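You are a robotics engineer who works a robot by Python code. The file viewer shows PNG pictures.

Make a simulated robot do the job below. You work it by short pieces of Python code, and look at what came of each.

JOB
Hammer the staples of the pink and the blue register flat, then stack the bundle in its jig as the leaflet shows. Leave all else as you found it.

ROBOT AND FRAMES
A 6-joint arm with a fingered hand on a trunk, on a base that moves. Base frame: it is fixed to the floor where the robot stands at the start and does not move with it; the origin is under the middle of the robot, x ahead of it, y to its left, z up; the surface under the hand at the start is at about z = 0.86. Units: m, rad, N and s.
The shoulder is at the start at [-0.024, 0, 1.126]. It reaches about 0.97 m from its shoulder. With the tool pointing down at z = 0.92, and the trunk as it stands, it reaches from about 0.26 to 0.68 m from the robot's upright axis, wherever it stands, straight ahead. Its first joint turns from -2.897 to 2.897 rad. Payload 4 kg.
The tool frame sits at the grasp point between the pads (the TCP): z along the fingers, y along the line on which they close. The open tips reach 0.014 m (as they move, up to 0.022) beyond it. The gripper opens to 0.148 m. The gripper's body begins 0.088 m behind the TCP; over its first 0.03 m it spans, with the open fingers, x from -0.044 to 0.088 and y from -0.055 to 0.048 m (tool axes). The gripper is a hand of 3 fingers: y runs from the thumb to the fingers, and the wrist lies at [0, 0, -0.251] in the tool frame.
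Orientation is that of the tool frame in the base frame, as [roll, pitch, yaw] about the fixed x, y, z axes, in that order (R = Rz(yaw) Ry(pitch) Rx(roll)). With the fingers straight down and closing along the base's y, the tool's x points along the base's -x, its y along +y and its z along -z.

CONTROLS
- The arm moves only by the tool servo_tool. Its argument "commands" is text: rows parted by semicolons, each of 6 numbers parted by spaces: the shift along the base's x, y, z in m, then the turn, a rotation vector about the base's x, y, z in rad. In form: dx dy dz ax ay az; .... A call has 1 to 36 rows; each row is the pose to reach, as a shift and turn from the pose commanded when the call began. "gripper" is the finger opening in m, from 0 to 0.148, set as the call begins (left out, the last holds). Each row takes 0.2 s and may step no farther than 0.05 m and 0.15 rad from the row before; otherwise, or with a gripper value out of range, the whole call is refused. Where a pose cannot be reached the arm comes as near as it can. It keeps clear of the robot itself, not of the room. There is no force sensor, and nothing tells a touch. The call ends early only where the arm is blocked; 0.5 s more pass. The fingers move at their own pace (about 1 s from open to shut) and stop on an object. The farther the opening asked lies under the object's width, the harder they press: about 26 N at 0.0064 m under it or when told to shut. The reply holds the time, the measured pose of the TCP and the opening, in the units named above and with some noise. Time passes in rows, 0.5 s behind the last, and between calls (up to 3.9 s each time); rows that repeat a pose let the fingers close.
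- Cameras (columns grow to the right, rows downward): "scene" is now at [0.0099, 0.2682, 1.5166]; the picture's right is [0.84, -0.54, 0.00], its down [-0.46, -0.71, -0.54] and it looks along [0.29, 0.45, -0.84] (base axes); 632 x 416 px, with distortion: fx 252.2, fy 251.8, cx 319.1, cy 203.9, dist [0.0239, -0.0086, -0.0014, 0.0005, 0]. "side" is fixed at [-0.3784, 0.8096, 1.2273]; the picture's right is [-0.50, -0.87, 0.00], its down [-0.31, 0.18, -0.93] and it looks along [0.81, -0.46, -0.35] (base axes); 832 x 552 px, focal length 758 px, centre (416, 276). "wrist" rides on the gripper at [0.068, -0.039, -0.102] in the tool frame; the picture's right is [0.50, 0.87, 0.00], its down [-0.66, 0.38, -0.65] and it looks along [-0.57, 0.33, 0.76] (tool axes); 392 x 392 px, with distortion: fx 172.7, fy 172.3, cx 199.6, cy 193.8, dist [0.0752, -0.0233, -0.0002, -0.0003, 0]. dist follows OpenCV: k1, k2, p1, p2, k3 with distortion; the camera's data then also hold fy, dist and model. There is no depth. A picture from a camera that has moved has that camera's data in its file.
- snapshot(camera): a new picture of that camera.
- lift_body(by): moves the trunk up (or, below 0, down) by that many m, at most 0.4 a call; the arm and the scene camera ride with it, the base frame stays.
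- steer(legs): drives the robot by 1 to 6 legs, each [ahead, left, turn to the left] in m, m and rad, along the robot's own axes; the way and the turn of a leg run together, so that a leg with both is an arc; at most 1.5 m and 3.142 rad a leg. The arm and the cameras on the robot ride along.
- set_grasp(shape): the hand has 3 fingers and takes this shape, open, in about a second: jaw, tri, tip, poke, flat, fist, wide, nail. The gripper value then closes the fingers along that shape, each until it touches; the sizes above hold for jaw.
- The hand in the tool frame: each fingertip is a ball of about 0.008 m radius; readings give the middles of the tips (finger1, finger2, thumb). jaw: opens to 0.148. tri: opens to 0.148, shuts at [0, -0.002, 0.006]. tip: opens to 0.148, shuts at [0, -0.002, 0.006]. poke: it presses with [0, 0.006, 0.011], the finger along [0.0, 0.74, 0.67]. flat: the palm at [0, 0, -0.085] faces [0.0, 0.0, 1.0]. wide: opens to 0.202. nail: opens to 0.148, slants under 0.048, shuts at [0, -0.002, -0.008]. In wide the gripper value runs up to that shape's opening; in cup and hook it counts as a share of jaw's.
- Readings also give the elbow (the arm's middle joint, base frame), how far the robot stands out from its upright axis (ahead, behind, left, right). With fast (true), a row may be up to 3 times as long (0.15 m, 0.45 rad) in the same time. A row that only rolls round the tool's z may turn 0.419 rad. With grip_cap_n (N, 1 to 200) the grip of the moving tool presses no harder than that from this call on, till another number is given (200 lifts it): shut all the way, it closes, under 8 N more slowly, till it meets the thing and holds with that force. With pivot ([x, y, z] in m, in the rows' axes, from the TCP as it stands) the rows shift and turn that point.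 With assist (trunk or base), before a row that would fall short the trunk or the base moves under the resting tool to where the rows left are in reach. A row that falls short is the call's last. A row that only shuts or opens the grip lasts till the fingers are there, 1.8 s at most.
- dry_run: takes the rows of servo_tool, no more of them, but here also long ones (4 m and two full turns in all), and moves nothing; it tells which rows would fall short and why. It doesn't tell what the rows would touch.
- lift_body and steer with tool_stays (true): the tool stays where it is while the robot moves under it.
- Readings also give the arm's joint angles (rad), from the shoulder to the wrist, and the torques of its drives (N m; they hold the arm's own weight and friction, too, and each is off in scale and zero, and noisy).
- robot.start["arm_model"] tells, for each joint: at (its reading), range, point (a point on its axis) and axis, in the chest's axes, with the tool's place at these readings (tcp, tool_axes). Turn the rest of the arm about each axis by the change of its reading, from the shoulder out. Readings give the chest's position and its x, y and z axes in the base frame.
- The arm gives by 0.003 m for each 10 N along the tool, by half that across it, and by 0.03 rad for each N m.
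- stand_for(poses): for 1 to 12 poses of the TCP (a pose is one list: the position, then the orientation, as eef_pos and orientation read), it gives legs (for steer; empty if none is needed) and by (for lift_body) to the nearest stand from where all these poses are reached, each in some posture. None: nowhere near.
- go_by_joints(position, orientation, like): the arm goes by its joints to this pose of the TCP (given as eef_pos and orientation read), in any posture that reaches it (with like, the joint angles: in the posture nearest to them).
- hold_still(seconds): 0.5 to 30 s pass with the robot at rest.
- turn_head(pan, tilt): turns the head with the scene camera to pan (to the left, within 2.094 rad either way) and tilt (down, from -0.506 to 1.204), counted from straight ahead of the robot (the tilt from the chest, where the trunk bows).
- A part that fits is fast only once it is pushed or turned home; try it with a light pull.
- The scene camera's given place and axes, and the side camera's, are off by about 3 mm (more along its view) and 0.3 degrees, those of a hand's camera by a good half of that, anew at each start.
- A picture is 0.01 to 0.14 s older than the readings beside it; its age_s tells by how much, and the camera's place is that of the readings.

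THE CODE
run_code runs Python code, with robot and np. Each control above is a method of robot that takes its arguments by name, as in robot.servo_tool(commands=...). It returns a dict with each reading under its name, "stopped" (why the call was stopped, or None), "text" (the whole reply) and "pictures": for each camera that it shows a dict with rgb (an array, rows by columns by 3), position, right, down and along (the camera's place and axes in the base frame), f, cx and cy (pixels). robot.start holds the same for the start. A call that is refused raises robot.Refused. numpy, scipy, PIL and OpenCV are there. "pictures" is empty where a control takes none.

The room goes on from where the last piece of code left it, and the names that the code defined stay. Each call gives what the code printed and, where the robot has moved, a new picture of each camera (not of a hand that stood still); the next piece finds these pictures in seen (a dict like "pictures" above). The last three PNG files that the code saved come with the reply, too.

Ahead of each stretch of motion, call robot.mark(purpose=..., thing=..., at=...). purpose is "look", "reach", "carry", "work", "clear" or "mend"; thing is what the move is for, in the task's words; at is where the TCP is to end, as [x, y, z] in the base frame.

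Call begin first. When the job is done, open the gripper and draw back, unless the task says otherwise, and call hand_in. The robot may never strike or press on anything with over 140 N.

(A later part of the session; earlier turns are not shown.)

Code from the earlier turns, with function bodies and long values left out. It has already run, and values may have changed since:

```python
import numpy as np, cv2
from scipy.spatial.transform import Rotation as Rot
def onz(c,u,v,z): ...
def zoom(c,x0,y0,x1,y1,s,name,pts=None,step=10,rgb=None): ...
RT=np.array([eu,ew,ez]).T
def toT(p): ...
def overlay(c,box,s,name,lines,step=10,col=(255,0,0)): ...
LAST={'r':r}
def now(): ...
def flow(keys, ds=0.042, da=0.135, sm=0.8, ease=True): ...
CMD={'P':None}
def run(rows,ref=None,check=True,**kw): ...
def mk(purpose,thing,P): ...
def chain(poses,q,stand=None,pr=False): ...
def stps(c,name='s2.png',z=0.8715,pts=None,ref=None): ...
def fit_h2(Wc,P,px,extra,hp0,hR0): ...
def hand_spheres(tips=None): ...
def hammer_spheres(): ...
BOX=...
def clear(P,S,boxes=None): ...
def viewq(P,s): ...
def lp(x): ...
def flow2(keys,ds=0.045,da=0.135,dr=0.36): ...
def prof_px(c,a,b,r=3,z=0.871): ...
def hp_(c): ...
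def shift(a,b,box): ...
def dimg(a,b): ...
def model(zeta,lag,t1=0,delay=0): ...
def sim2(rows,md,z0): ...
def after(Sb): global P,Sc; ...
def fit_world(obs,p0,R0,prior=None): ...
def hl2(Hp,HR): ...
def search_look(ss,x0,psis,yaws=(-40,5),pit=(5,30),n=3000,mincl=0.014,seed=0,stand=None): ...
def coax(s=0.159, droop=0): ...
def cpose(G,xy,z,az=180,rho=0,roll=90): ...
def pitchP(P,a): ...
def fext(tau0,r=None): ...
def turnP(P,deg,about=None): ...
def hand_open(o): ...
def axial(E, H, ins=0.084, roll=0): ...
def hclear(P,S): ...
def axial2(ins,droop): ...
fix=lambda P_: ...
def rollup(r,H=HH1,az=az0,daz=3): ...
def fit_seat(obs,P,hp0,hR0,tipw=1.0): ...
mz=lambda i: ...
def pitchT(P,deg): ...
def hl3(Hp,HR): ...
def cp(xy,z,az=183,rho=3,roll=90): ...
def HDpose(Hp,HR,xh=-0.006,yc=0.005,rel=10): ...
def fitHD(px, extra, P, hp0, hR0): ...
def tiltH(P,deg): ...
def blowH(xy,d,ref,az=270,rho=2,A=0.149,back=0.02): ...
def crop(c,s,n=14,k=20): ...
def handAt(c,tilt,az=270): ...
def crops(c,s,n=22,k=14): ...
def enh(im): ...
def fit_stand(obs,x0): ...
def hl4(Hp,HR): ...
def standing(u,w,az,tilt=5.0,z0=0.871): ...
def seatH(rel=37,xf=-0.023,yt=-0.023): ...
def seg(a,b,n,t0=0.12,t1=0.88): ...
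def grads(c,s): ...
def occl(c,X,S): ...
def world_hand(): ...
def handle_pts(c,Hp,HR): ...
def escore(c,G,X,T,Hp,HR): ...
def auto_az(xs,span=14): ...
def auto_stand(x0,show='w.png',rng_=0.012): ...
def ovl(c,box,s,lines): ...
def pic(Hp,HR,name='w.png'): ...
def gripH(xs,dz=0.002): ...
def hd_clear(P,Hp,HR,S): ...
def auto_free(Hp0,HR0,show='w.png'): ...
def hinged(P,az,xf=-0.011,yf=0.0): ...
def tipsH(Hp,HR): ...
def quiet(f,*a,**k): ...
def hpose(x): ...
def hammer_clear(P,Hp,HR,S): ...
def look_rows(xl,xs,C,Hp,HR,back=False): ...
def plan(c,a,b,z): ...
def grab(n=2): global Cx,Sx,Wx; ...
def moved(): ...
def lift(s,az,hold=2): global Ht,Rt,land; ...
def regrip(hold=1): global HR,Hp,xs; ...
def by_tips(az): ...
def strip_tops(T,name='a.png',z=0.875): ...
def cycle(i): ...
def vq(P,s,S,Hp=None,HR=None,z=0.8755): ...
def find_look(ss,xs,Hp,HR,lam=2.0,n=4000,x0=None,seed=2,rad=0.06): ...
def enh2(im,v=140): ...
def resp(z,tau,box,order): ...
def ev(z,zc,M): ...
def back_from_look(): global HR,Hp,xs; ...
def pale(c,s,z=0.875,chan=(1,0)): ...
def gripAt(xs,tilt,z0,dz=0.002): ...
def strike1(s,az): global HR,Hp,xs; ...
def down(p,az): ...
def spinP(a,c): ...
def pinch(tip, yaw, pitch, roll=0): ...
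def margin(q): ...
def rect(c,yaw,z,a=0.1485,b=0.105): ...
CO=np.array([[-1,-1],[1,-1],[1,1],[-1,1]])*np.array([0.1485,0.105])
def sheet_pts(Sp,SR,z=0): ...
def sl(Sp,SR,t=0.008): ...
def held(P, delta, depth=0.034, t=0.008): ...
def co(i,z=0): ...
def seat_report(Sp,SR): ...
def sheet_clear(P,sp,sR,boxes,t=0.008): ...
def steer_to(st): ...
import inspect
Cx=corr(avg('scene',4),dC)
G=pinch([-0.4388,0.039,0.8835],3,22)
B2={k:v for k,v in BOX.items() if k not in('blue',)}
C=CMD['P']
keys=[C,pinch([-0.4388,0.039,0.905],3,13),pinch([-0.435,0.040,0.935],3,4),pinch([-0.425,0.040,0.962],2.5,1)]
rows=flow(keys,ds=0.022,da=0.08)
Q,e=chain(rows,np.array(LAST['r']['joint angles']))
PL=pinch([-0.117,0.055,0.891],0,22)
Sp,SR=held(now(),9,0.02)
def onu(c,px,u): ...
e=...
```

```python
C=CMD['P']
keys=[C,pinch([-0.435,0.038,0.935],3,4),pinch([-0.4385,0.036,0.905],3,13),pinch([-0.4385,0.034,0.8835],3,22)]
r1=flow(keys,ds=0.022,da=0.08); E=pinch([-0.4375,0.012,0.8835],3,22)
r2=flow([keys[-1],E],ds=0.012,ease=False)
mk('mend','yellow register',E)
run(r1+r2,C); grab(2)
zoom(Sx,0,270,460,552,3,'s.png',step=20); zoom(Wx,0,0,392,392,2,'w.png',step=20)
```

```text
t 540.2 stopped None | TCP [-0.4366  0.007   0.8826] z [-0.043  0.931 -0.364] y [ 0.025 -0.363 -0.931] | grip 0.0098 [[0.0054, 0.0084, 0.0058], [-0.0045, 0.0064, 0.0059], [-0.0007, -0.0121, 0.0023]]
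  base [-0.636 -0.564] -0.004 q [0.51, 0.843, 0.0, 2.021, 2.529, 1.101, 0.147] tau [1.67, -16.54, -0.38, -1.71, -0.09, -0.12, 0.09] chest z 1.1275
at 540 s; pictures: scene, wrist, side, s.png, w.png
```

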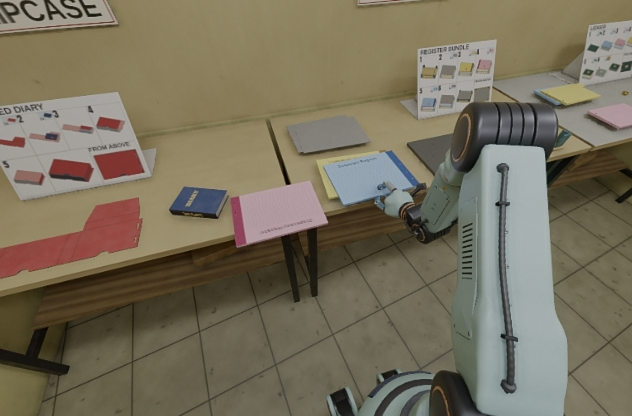

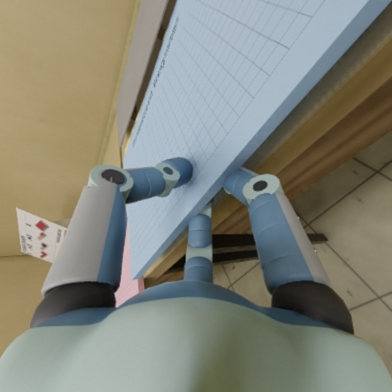

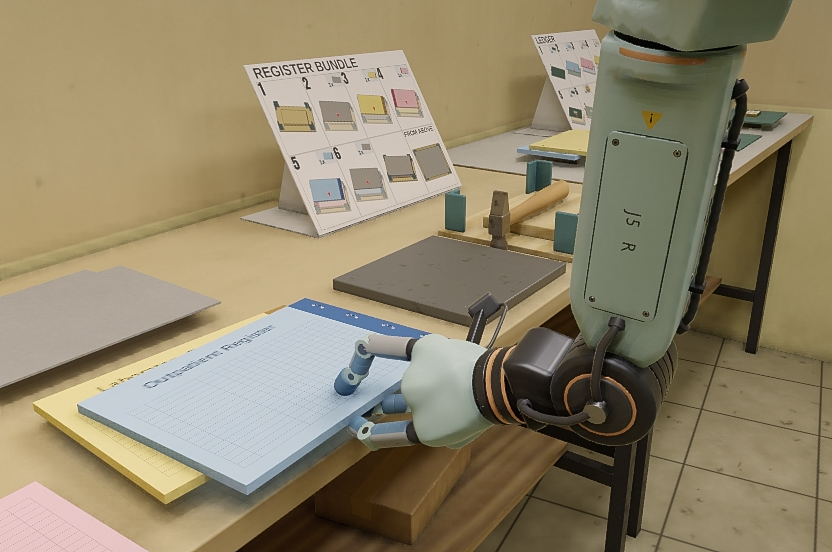

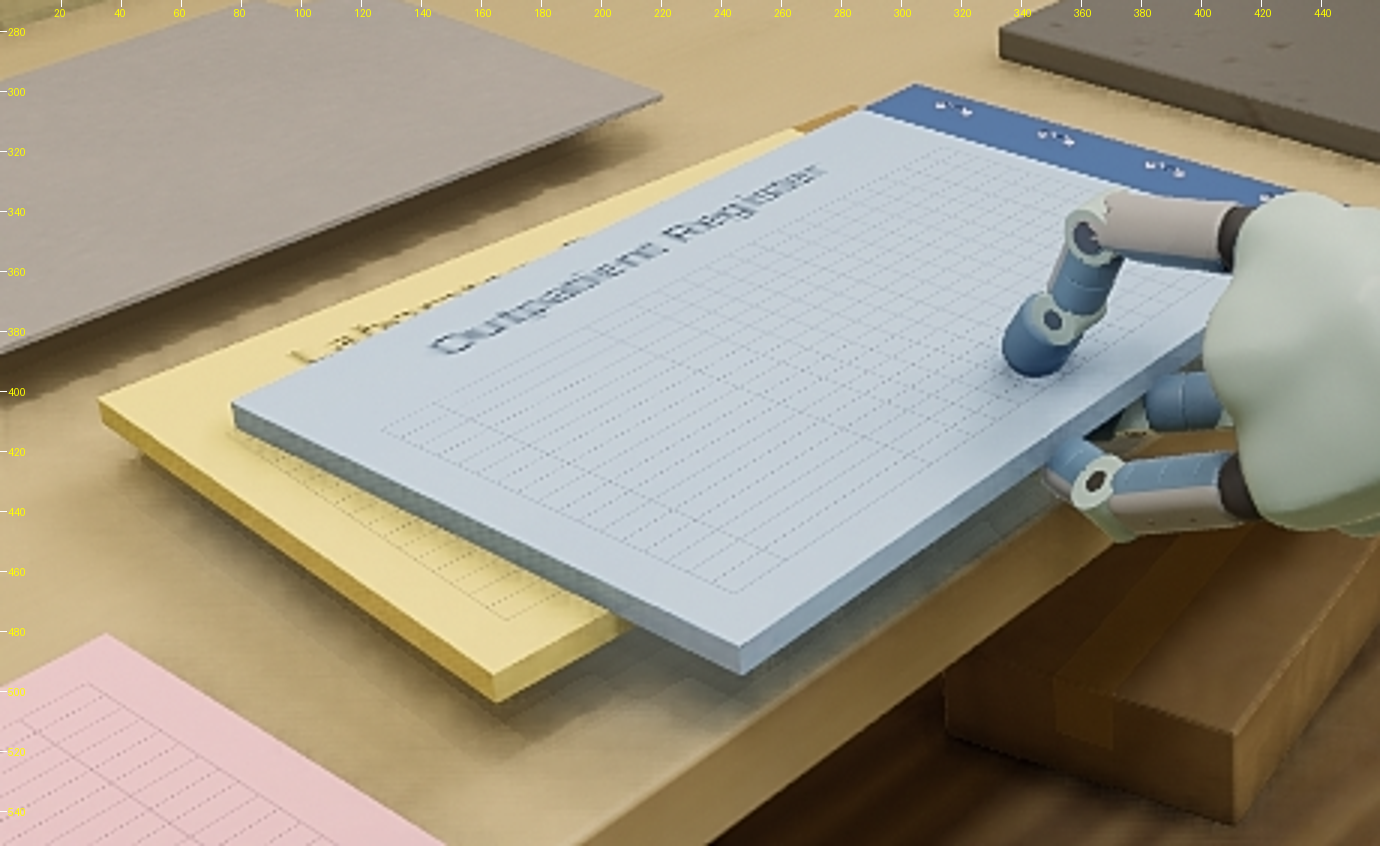

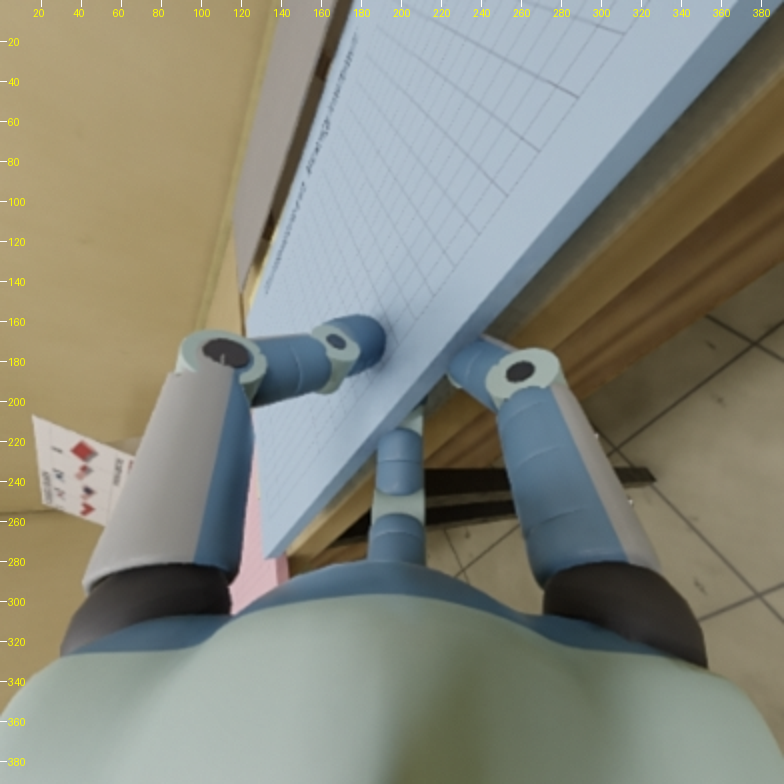

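```python
yl=[toT(onz(Sx,*p,0.879)).round(4) for p in ((33,402),(165.5,494),(286,304))]
bl=[toT(onz(Sx,*p,0.887)).round(4) for p in ((77,404),(247,484.5),(305,297.5))]
print(yl,bl)
print([toT(now()[0]+now()[1]@np.array(t)).round(4) for t in LAST['r']['fingertips']])
```

```text
[array([-0.6059,  0.2399,  0.879 ]), array([-0.6217,  0.0317,  0.879 ]), array([-0.3103,  0.2157,  0.879 ])] [array([-0.5922,  0.1905,  0.887 ]), array([-0.5865, -0.0174,  0.887 ]), array([-0.2967,  0.1975,  0.887 ])]
[array([-0.4312,  0.0096,  0.8727]), array([-0.4412,  0.01  ,  0.8745]), array([-0.4377,  0.0135,  0.893 ])]
at 540 s; pictures: none, as the robot has not moved
```

```python
C=CMD['P']
G=pinch([-0.4375,0.0045,0.8840],2,22)
mk('mend','blue register',G)
run([C,G],C,gripper=0.028)
run([G],G,gripper=0.0)
keys=[G,pinch([-0.4375,0.003,0.902],2,21)]
rows=flow(keys,ds=0.012,ease=False)
mk('carry','blue register',PL)
run(rows,G); grab(2)
zoom(Sx,0,270,460,552,3,'s.png',step=20)
```

```text
t 541.7 stopped None | TCP [-0.4387 -0.0024  0.8813] z [-0.031  0.927 -0.373] y [ 0.014 -0.373 -0.928] | grip 0.0278 [[0.0189, 0.0112, 0.0065], [-0.0197, 0.0112, 0.0064], [-0.0006, -0.023, 0.0066]]
  base [-0.636 -0.564] -0.004 q [0.51, 0.833, 0.0, 2.051, 2.546, 1.101, 0.141] tau [1.5, -19.27, -0.42, -3.72, 0.01, 0.85, 0.02] chest z 1.1275
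t 542.8 stopped None | TCP [-0.4385 -0.0024  0.8809] z [-0.031  0.927 -0.373] y [ 0.014 -0.373 -0.928] | grip 0.0072 [[0.0081, 0.0055, 0.0063], [-0.0084, 0.006, 0.0066], [0.0006, -0.0177, 0.0066]]
  base [-0.636 -0.564] -0.004 q [0.51, 0.833, 0.0, 2.051, 2.545, 1.101, 0.141] tau [1.62, -19.33, -0.43, -4.33, 0.07, 1.58, -0.03] chest z 1.1274
t 543.6 stopped None | TCP [-0.4361 -0.0032  0.8983] z [-0.03   0.93  -0.367] y [ 0.016 -0.367 -0.93 ] | grip 0.0082 [[0.0053, 0.0054, 0.0052], [-0.005, 0.005, 0.0046], [0.0002, -0.0146, 0.0049]]
  base [-0.636 -0.564] -0.004 q [0.513, 0.792, 0.0, 2.072, 2.538, 1.096, 0.152] tau [1.77, -20.2, -0.33, -4.83, 0.06, 1.43, 0.0] chest z 1.1274
at 544 s; pictures: scene, wrist, side, s.png
```

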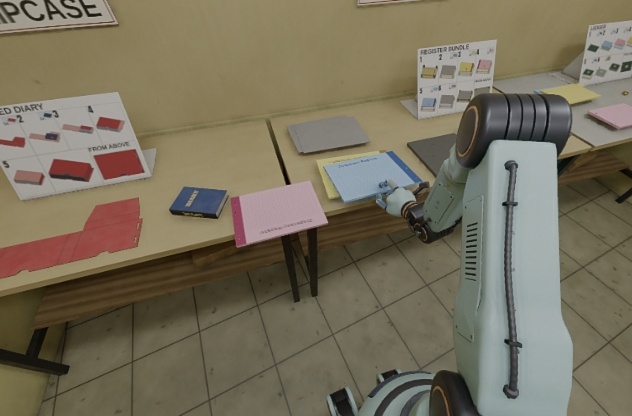

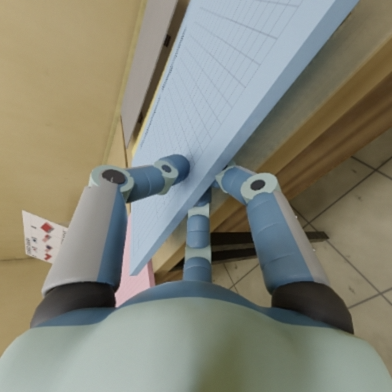

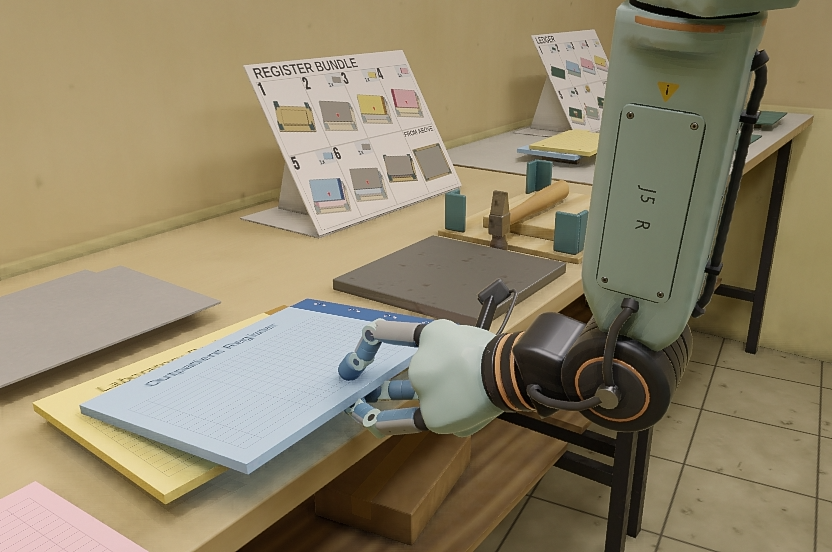

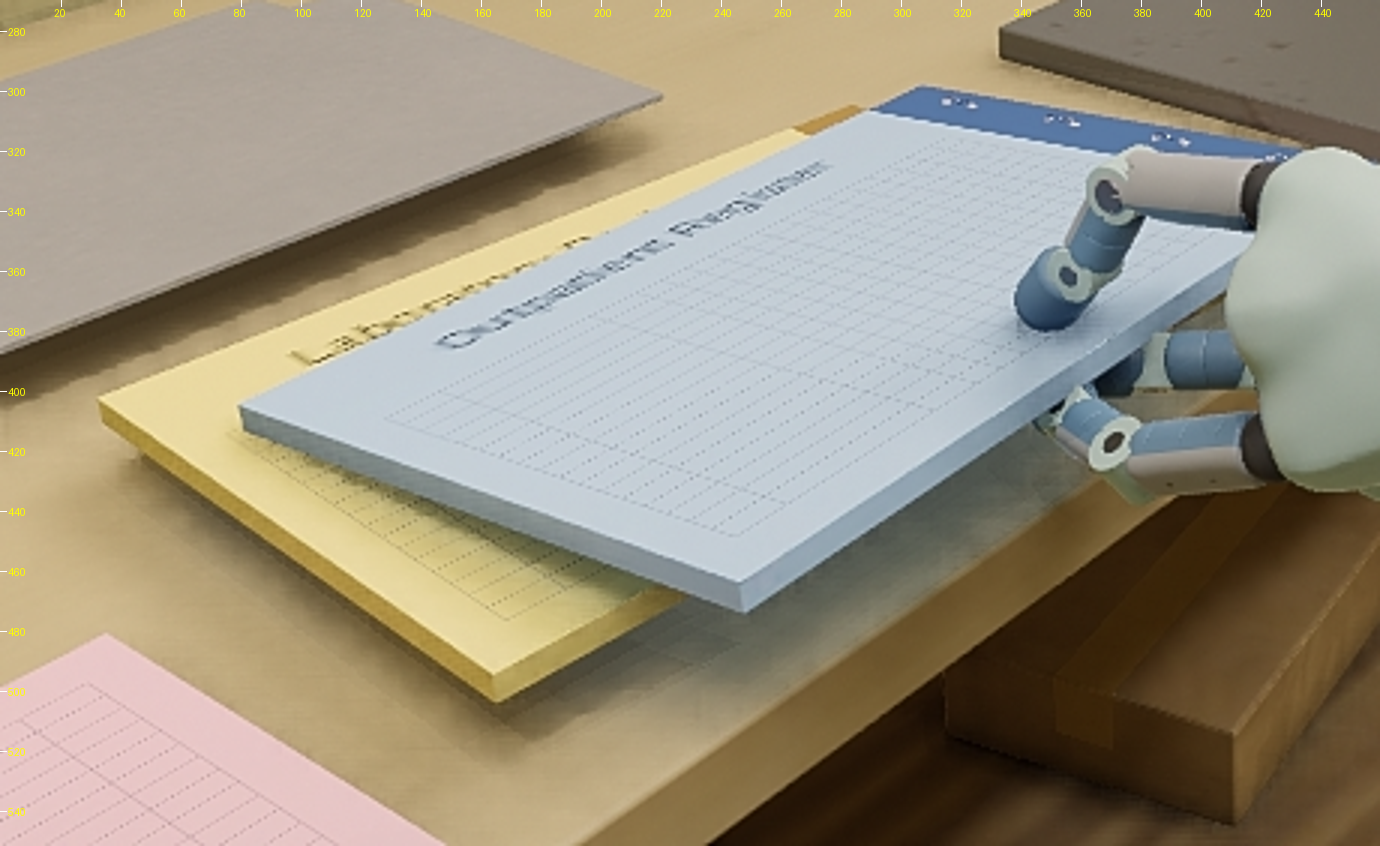

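```python
C=CMD['P']
keys=[C,pinch([-0.4375,0.005,0.925],2,10),pinch([-0.435,0.008,0.95],2,2),pinch([-0.425,0.012,0.968],2,0)]
rows=flow(keys,ds=0.022,da=0.08)
run(rows,C); grab(2)
Sp,SR=held(now(),0,0.017)
overlay(Sx,(0,180,560,552),2,'s.png',sl(Sp,SR),step=20); overlay(Wx,(0,0,392,392),2,'w.png',sl(Sp,SR),step=20)
```

```text
t 545.3 stopped None | TCP [-0.4241  0.0068  0.9609] z [-0.032  0.999 -0.011] y [-0.001 -0.011 -1.   ] | grip 0.0077 [[0.0045, 0.0028, 0.0036], [-0.005, 0.0027, 0.004], [0.0002, -0.0175, 0.0071]]
  base [-0.636 -0.564] -0.004 q [0.545, 0.859, 0.0, 2.042, 2.564, 1.491, 0.127] tau [1.88, -21.46, -0.29, -5.51, 0.36, 2.52, 0.02] chest z 1.1275
at 545 s; pictures: scene, wrist, side, s.png, w.png
```

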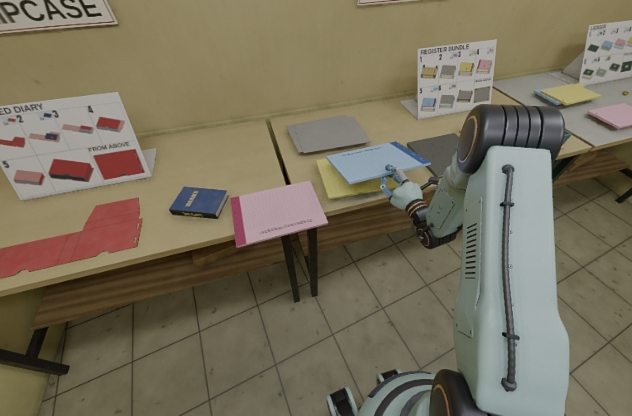

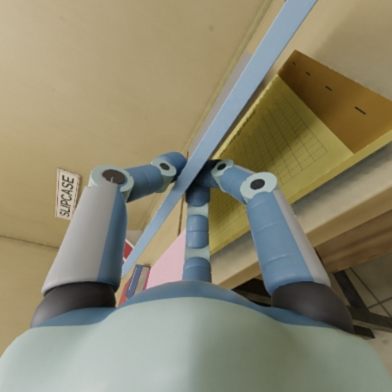

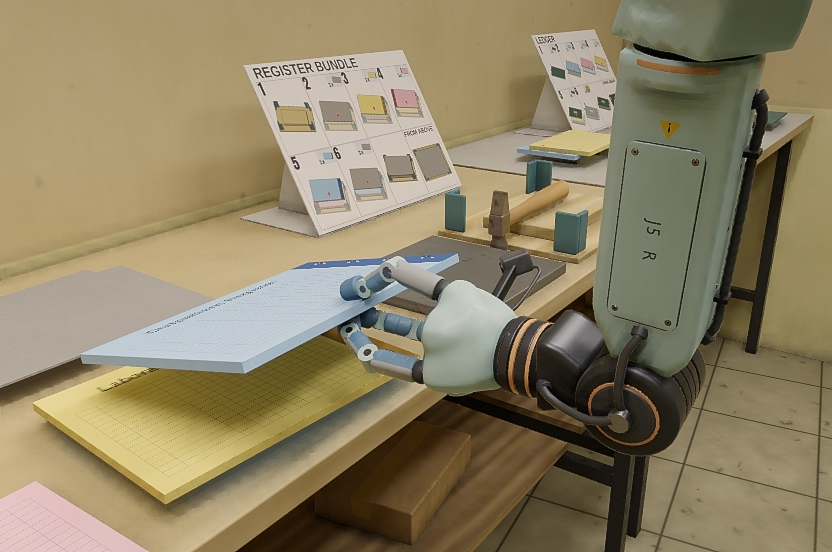

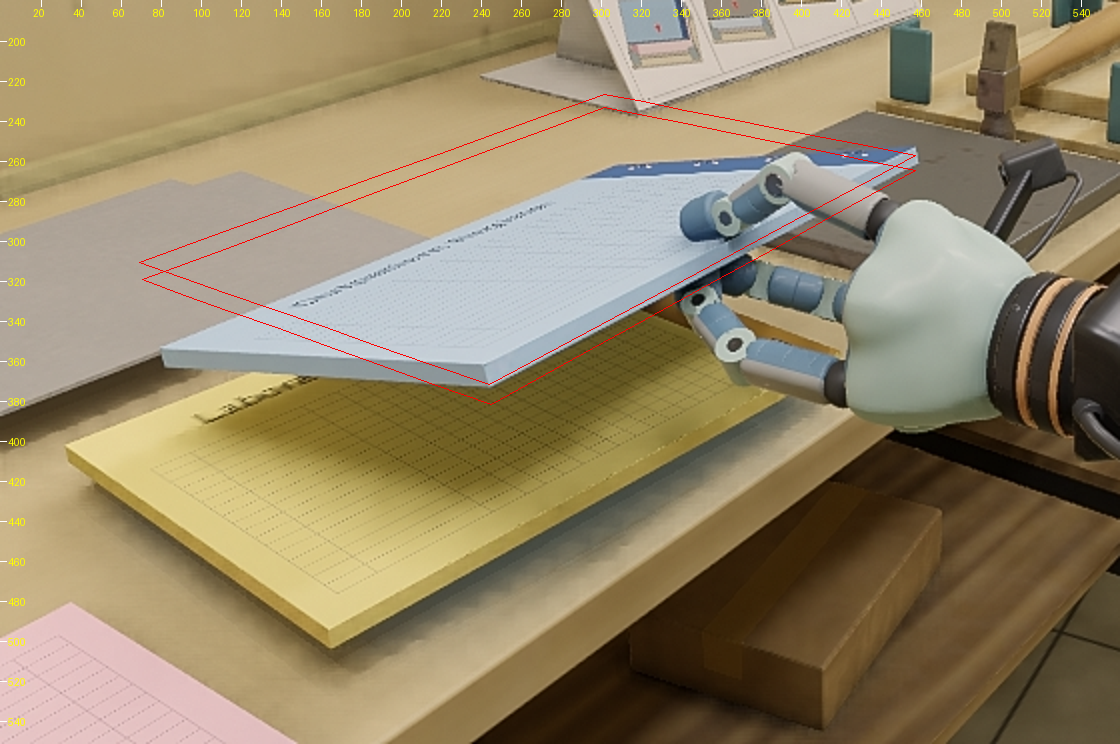

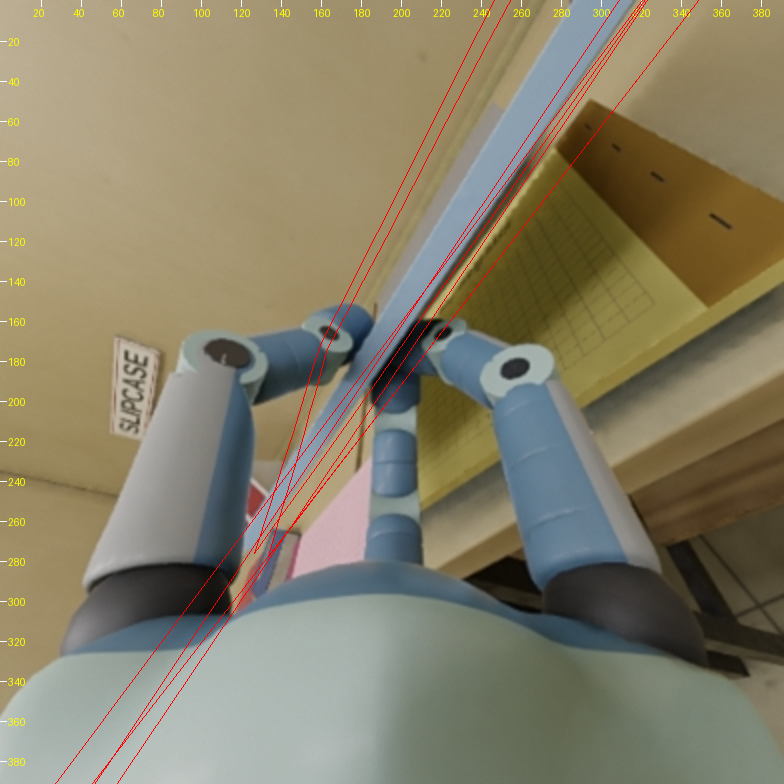

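```python
print(CO)
obs=[(Sx,(-0.1485,0.105,0),(81,353.5),1),(Sx,(-0.1485,-0.105,0),(242,362),1),(Sx,(0.1485,-0.105,0),(457.5,253.5),1),(Sx,(0.1485,0.105,0),(308,262),1)]
Sp,SR,res=fit_world(obs,*held(now(),10,0.017)); print(res,toT(Sp).round(4),np.degrees(Rot.from_matrix(RT.T@SR).as_euler('xyz')).round(1))
sp_,sR_=seat_report(Sp,SR)
print([np.round(p,3).tolist() for p in sl(Sp,SR)[1][:4]])
B2={k:v for k,v in BOX.items() if k not in('blue',)}; B2['yel']=(-0.625,-0.305,0.005,0.245,0.879); BOX=B2
for z,pt in ((0.891,22),(0.889,22),(0.889,25),(0.890,18),(0.888,28)):
    print(z,pt,clear(pinch([-0.117,0.050,z],0,pt),hand_open(0.008)),clear(pinch([-0.117,0.050,z],0,pt),hand_open(0.022)))
```

```text
[[-0.1485 -0.105 ]
 [ 0.1485 -0.105 ]
 [ 0.1485  0.105 ]
 [-0.1485  0.105 ]]
[-0.1 -0.1  0.1  0.1 -0.1 -0.1  0.1  0.1] [-0.4255  0.0997  0.9509] [-13.6   0.6   1.5]
rel rot (pitch,roll,yaw) [-12.9   0.6  -0.3] tips in sheet [array([ 0.0034, -0.0884, -0.0139]), array([-0.0061, -0.0881, -0.0138]), array([-0.0011, -0.0896,  0.0066])]
[[-0.571, -0.008, 0.969], [-0.274, -0.0, 0.966], [-0.28, 0.204, 0.917], [-0.577, 0.196, 0.92]]
0.891 22 [(0.0052, 'plate', 2), (0.0189, 'table', 3)] [(0.0026, 'plate', 0), (0.0179, 'table', 3)]
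0.889 22 [(0.0034, 'plate', 2), (0.0169, 'table', 3)] [(0.0006, 'plate', 0), (0.0159, 'table', 3)]
0.889 25 [(0.004, 'plate', 0), (0.0195, 'table', 3)] [(0.0008, 'plate', 0), (0.0185, 'table', 3)]
0.89 18 [(0.0021, 'plate', 2), (0.0145, 'table', 3)] [(0.0008, 'plate', 2), (0.0135, 'table', 3)]
0.888 28 [(0.0032, 'plate', 0), (0.0211, 'table', 3)] [(0.0001, 'plate', 0), (0.0181, 'table', 0)]
at 545 s; pictures: none, as the robot has not moved
```

```python
C=CMD['P']
keys=[C,pinch([-0.33,0.035,0.968],0.5,0),pinch([-0.17,0.053,0.955],0.3,0),pinch([-0.116,0.055,0.938],0.3,0)]
r1=flow(keys,ds=0.036)
k2=[keys[-1],pinch([-0.116,0.055,0.918],0.3,2),pinch([-0.116,0.053,0.903],0.3,12),pinch([-0.116,0.052,0.891],0.3,22)]
rows=flow(keys+k2[1:],ds=0.03,da=0.09,sm=0.5)
Q,e=chain(rows,np.array(LAST['r']['joint angles'])); print(e,Q[-1].round(2),len(rows))
print([sheet_clear(P,sp_,sR_,BOX)[0][:2] for P in rows])
print(min(clear(P,hand_open(0.008))[0] for P in rows))
mk('carry','blue register',rows[-1])
run(rows,C); grab(2)
L=[rect((-0.117,0.14),0,0.875)]
overlay(Sx,(260,170,660,400),3,'s.png',L,step=20); overlay(Wx,(0,0,392,392),2,'w.png',L,step=20)
```

```text
5.354411154456784e-07 [0.9  1.24 0.   0.95 1.76 0.89 0.97] 16
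[(0.0438, 'yel'), (0.044, 'yel'), (0.0442, 'yel'), (0.0439, 'yel'), (0.042, 'yel'), (0.0399, 'yel'), (0.0378, 'yel'), (0.0356, 'yel'), (0.0331, 'yel'), (0.0276, 'yel'), (0.0233, 'plate'), (-0.0116, 'plate'), (-0.0359, 'plate'), (-0.0579, 'plate'), (-0.0786, 'plate'), (-0.0876, 'plate')]
(0.0043, 'plate', 2)
t 549.0 stopped None | TCP [-0.1153  0.0471  0.8873] z [-0.003  0.931 -0.365] y [ 0.008 -0.365 -0.931] | grip 0.0088 [[0.0051, 0.0058, 0.0057], [-0.0054, 0.0061, 0.0057], [0.0004, -0.0131, 0.0031]]
  base [-0.636 -0.564] -0.004 q [0.894, 1.257, 0.0, 0.93, 1.77, 0.888, 0.962] tau [2.71, -25.31, -0.23, -7.7, 0.62, 0.56, -0.01] chest z 1.1275
at 549 s; pictures: scene, wrist, side, s.png, w.png
```

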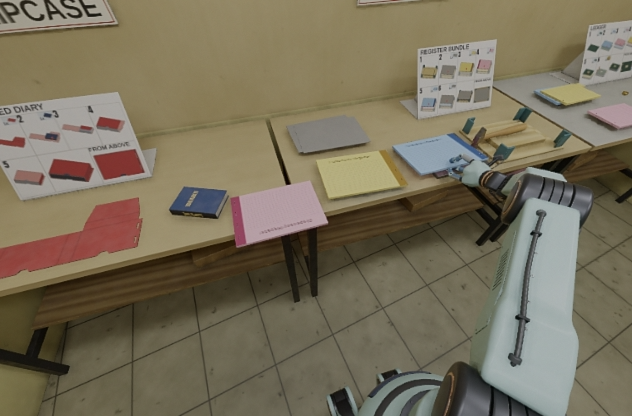

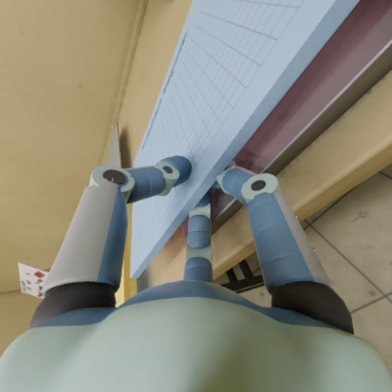

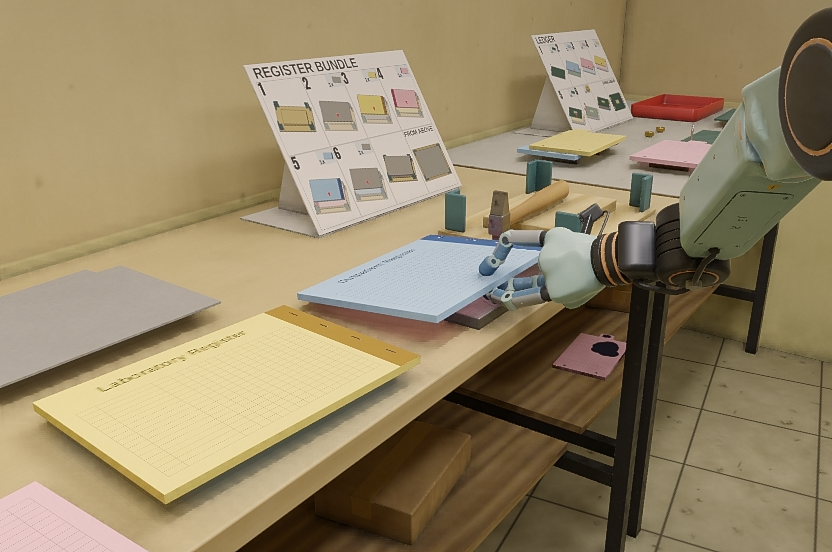

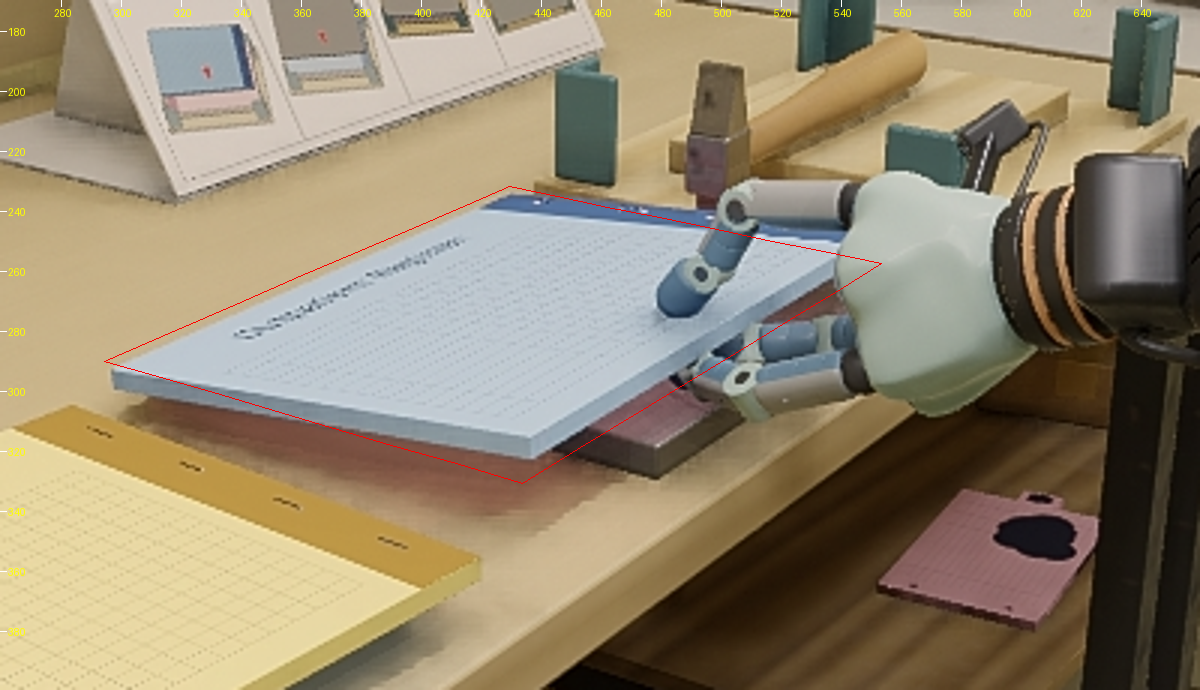

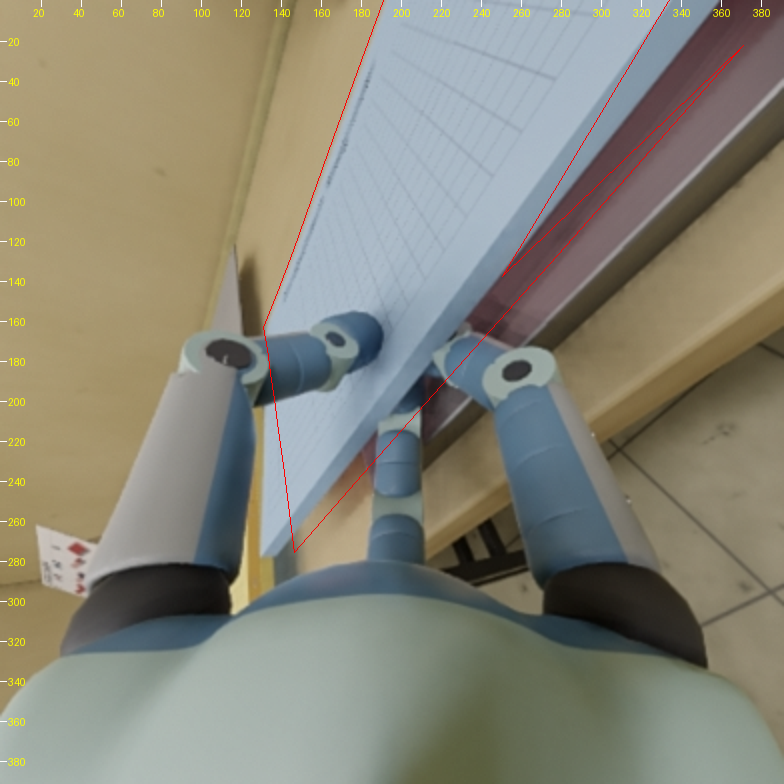

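```python
C=CMD['P']
keys=[C,pinch([-0.116,0.036,0.8905],0.3,22),pinch([-0.116,0.015,0.885],0.3,22),pinch([-0.118,-0.02,0.888],0.3,22)]
rows=flow(keys,ds=0.022,sm=0.3)
print([clear(P,hand_open(0.024))[0] for P in rows])
mk('clear','blue register',rows[-1])
run([C]+rows,C,gripper=0.024); grab(3)
overlay(Sx,(260,170,660,400),3,'s.png',L,step=20); overlay(Wx,(0,0,392,392),2,'w.png',L,step=20)
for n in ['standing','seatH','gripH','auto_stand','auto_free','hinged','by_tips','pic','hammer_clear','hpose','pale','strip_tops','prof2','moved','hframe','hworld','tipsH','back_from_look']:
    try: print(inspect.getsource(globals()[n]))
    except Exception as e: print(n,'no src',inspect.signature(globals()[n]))
```

```text
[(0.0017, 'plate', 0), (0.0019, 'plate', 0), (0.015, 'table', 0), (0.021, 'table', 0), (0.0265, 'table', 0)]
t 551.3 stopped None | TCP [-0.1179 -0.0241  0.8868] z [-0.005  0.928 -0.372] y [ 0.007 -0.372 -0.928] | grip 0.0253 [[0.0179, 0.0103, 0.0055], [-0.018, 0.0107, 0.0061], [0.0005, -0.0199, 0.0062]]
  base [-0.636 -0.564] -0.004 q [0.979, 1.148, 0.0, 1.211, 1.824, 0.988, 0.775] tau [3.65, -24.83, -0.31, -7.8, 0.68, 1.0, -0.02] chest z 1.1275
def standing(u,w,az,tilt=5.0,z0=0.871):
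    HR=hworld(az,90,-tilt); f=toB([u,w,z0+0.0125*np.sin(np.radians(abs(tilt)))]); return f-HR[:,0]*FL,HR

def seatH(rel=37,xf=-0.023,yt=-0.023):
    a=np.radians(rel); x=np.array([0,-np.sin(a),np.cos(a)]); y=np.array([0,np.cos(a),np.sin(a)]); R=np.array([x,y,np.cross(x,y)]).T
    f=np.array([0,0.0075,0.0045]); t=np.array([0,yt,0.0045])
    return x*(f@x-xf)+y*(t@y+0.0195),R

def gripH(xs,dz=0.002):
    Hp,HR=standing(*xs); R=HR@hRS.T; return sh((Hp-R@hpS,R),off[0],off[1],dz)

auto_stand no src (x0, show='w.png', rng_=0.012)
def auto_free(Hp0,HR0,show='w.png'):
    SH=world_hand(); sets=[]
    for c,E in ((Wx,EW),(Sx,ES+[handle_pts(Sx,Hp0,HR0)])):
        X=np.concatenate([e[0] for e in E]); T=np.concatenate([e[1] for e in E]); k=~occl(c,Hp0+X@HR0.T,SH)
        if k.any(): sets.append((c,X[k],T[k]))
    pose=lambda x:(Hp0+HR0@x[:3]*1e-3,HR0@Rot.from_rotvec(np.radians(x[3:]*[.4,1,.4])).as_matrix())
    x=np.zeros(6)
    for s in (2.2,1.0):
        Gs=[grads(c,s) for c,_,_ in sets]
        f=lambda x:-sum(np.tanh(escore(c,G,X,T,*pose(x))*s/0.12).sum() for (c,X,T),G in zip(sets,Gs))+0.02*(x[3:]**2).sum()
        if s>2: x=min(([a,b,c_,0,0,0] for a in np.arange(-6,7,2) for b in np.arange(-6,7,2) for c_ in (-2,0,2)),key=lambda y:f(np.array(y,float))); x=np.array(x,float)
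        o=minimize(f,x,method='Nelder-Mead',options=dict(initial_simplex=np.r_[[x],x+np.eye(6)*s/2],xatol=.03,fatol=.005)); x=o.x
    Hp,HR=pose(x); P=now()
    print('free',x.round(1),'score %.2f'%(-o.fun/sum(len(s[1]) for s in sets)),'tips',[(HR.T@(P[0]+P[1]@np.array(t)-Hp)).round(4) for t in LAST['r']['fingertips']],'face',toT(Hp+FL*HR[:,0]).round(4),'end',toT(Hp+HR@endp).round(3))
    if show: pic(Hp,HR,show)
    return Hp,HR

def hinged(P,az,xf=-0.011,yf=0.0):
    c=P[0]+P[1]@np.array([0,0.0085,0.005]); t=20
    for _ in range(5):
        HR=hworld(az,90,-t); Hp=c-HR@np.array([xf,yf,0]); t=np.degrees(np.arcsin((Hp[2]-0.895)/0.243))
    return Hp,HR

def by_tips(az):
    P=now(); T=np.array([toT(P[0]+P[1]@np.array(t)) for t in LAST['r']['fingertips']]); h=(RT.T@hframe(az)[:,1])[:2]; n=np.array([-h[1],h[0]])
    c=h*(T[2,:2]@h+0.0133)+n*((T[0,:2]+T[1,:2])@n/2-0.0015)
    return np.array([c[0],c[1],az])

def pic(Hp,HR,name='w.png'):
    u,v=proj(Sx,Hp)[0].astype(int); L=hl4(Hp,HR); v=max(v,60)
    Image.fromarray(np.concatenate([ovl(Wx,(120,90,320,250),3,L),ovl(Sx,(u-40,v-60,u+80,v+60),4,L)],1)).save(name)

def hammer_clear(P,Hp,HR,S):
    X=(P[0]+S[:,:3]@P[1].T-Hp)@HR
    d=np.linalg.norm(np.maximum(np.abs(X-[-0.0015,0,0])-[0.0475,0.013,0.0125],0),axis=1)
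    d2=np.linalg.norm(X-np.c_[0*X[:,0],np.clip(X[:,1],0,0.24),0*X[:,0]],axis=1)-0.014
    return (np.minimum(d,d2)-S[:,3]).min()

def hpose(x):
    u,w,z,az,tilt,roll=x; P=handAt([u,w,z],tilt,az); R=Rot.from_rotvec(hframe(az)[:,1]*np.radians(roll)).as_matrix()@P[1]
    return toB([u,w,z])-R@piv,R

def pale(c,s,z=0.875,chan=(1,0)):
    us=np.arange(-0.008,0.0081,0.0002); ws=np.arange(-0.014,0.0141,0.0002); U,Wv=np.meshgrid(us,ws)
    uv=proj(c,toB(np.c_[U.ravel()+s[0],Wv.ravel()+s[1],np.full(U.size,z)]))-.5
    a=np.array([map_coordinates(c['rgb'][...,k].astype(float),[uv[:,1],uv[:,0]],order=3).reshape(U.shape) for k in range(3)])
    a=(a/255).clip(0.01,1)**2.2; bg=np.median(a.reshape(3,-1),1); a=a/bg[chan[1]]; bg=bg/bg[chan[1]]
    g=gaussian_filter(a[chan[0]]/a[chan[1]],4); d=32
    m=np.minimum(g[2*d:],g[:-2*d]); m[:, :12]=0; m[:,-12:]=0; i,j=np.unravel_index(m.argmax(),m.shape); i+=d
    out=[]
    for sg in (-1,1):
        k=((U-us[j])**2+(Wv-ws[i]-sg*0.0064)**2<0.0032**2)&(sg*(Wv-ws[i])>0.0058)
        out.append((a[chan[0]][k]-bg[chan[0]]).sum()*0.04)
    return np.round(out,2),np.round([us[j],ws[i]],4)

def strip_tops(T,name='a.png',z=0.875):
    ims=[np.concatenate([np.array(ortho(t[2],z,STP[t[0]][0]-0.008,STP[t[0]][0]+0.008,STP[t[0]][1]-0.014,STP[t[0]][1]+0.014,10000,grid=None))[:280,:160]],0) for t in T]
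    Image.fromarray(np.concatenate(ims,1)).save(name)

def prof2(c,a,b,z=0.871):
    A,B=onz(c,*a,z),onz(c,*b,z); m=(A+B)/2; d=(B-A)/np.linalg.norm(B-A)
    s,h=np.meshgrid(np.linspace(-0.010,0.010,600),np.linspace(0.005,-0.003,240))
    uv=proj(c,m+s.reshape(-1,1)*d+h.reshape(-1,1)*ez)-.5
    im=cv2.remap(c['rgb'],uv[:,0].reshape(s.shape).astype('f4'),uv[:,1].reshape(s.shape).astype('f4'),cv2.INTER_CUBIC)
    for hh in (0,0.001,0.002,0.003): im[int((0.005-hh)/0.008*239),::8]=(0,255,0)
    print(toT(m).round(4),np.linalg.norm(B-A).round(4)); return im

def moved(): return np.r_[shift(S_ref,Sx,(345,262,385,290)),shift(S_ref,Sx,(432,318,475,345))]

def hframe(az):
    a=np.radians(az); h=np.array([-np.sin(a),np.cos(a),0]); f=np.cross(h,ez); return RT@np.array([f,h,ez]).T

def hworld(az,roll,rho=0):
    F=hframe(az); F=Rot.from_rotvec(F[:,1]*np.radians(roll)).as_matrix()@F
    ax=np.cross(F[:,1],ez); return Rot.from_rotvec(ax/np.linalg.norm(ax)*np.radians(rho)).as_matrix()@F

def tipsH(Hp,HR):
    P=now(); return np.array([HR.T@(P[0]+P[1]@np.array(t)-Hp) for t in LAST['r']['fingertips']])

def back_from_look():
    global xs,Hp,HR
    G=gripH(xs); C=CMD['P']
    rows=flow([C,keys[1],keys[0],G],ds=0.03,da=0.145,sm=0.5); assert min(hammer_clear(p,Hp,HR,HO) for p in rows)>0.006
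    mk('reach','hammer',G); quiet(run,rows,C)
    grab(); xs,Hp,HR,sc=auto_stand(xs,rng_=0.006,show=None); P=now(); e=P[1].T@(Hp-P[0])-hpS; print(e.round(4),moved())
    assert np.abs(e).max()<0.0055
at 551 s; pictures: scene, wrist, side, s.png, w.png
```

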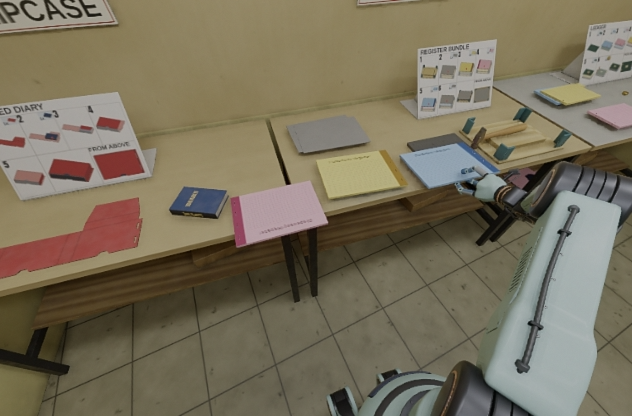

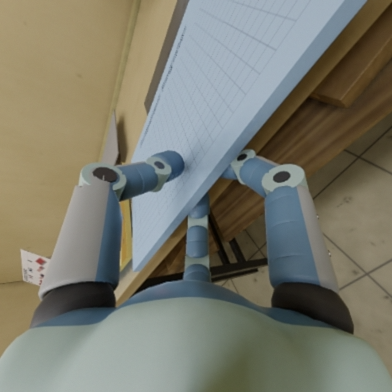

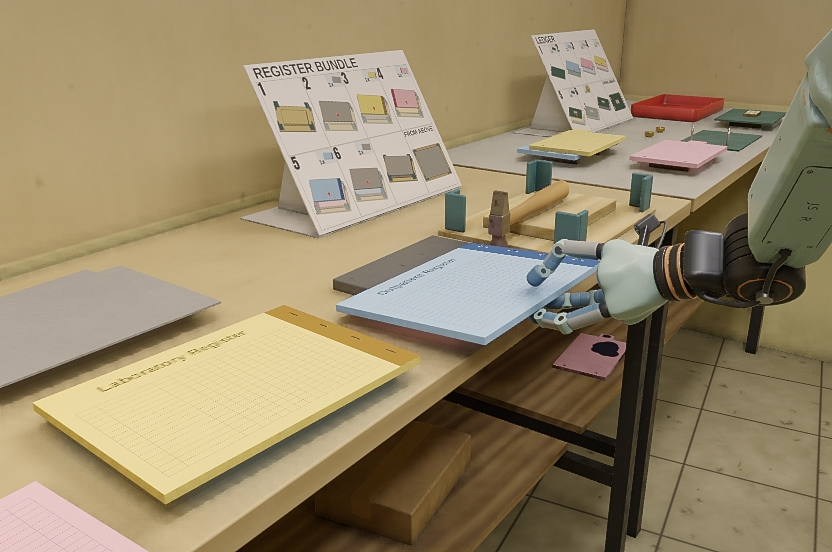

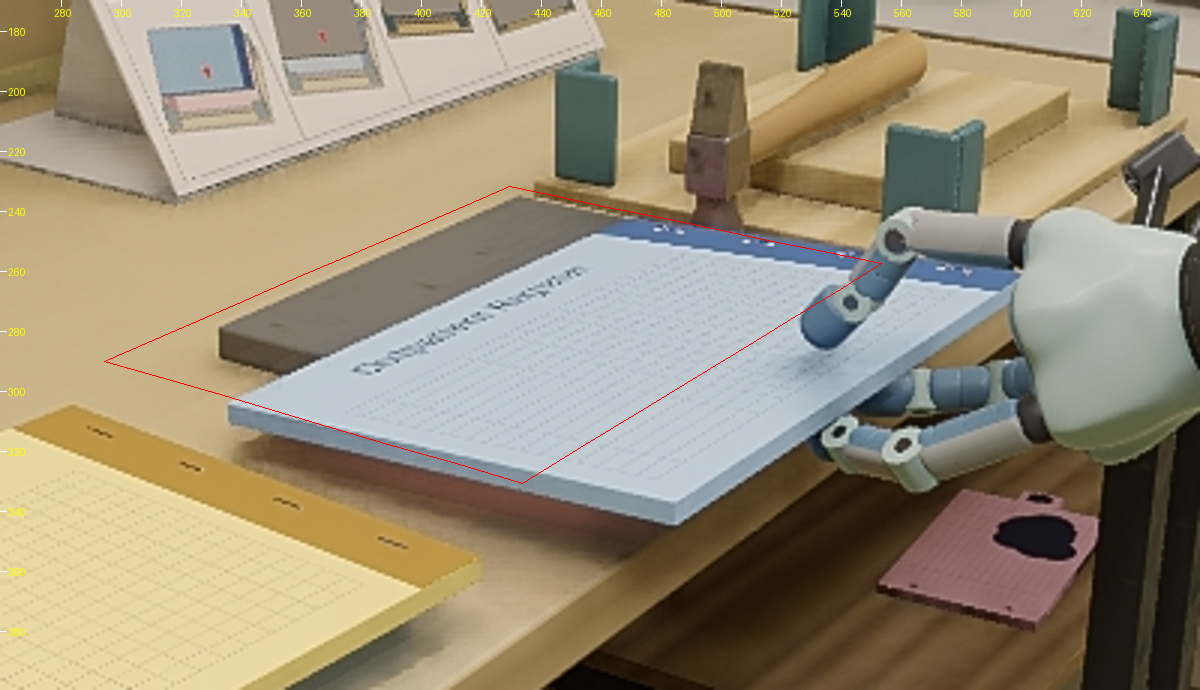

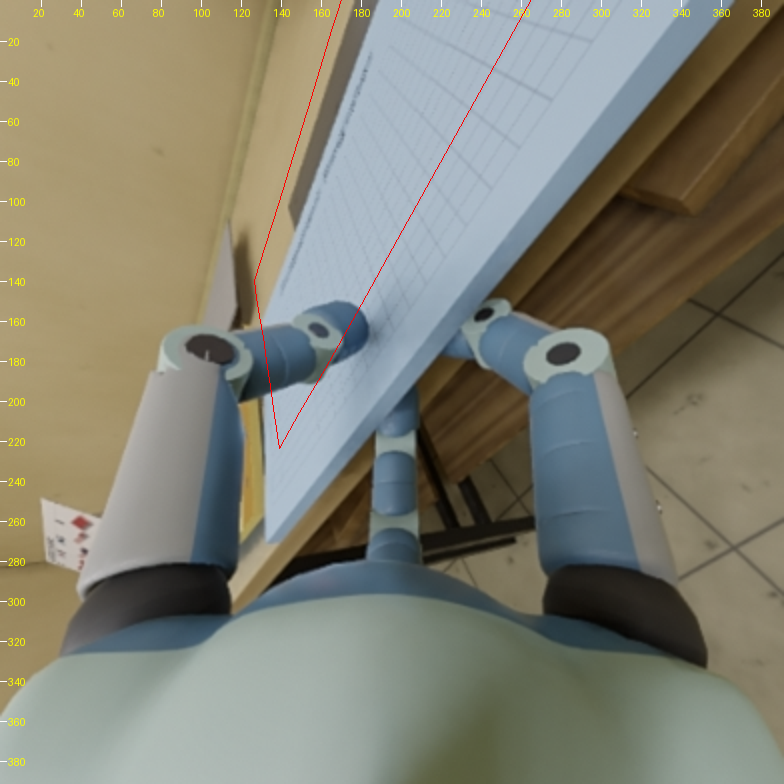

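```python
C=CMD['P']
print([toT(onz(Sx,*p)).round(4) for p in ((335.5,304,0.872),(485,336,0.893),(468,242.5,0.872))])
keys=[C,pinch([-0.118,-0.020,0.871],0.3,22),pinch([-0.118,-0.026,0.868],0.3,22),pinch([-0.118,-0.066,0.868],0.3,22)]
rows=flow(keys,ds=0.02,sm=0.2)
print([clear(P,hand_open(0.026))[0] for P in rows])
mk('mend','blue register',rows[-1])
run(rows,C); grab(3)
L=[rect((-0.117,0.066),0,0.875),[(-0.183,0.028,0.865),(0.055,0.028,0.865),(0.055,0.028,0.849),(-0.183,0.028,0.849),(-0.183,0.028,0.865)],[(-0.4,0,0.849),(0.2,0,0.849)]]
overlay(Sx,(260,170,660,400),3,'s.png',L,step=20); overlay(Wx,(0,0,392,392),3,'w.png',L,step=20)
```

```text
[array([-0.2643,  0.1792,  0.872 ]), array([-0.2778, -0.036 ,  0.893 ]), array([0.0297, 0.1743, 0.872 ])]
[(0.0206, 'table', 0), (0.0235, 'table', 0), (0.0387, 'table', 0), (0.0532, 'table', 12), (0.059, 'table', 12)]
t 552.9 stopped None | TCP [-0.1174 -0.0716  0.8644] z [-0.005  0.928 -0.372] y [ 0.007 -0.372 -0.928] | grip 0.0252 [[0.0176, 0.0097, 0.0059], [-0.0169, 0.0097, 0.0053], [0.0005, -0.0199, 0.0062]]
  base [-0.636 -0.564] -0.004 q [1.038, 1.152, 0.0, 1.306, 1.831, 1.051, 0.675] tau [3.27, -23.41, -0.36, -6.39, 0.37, 0.76, 0.07] chest z 1.1275
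at 553 s; pictures: scene, wrist, side, s.png, w.png
```

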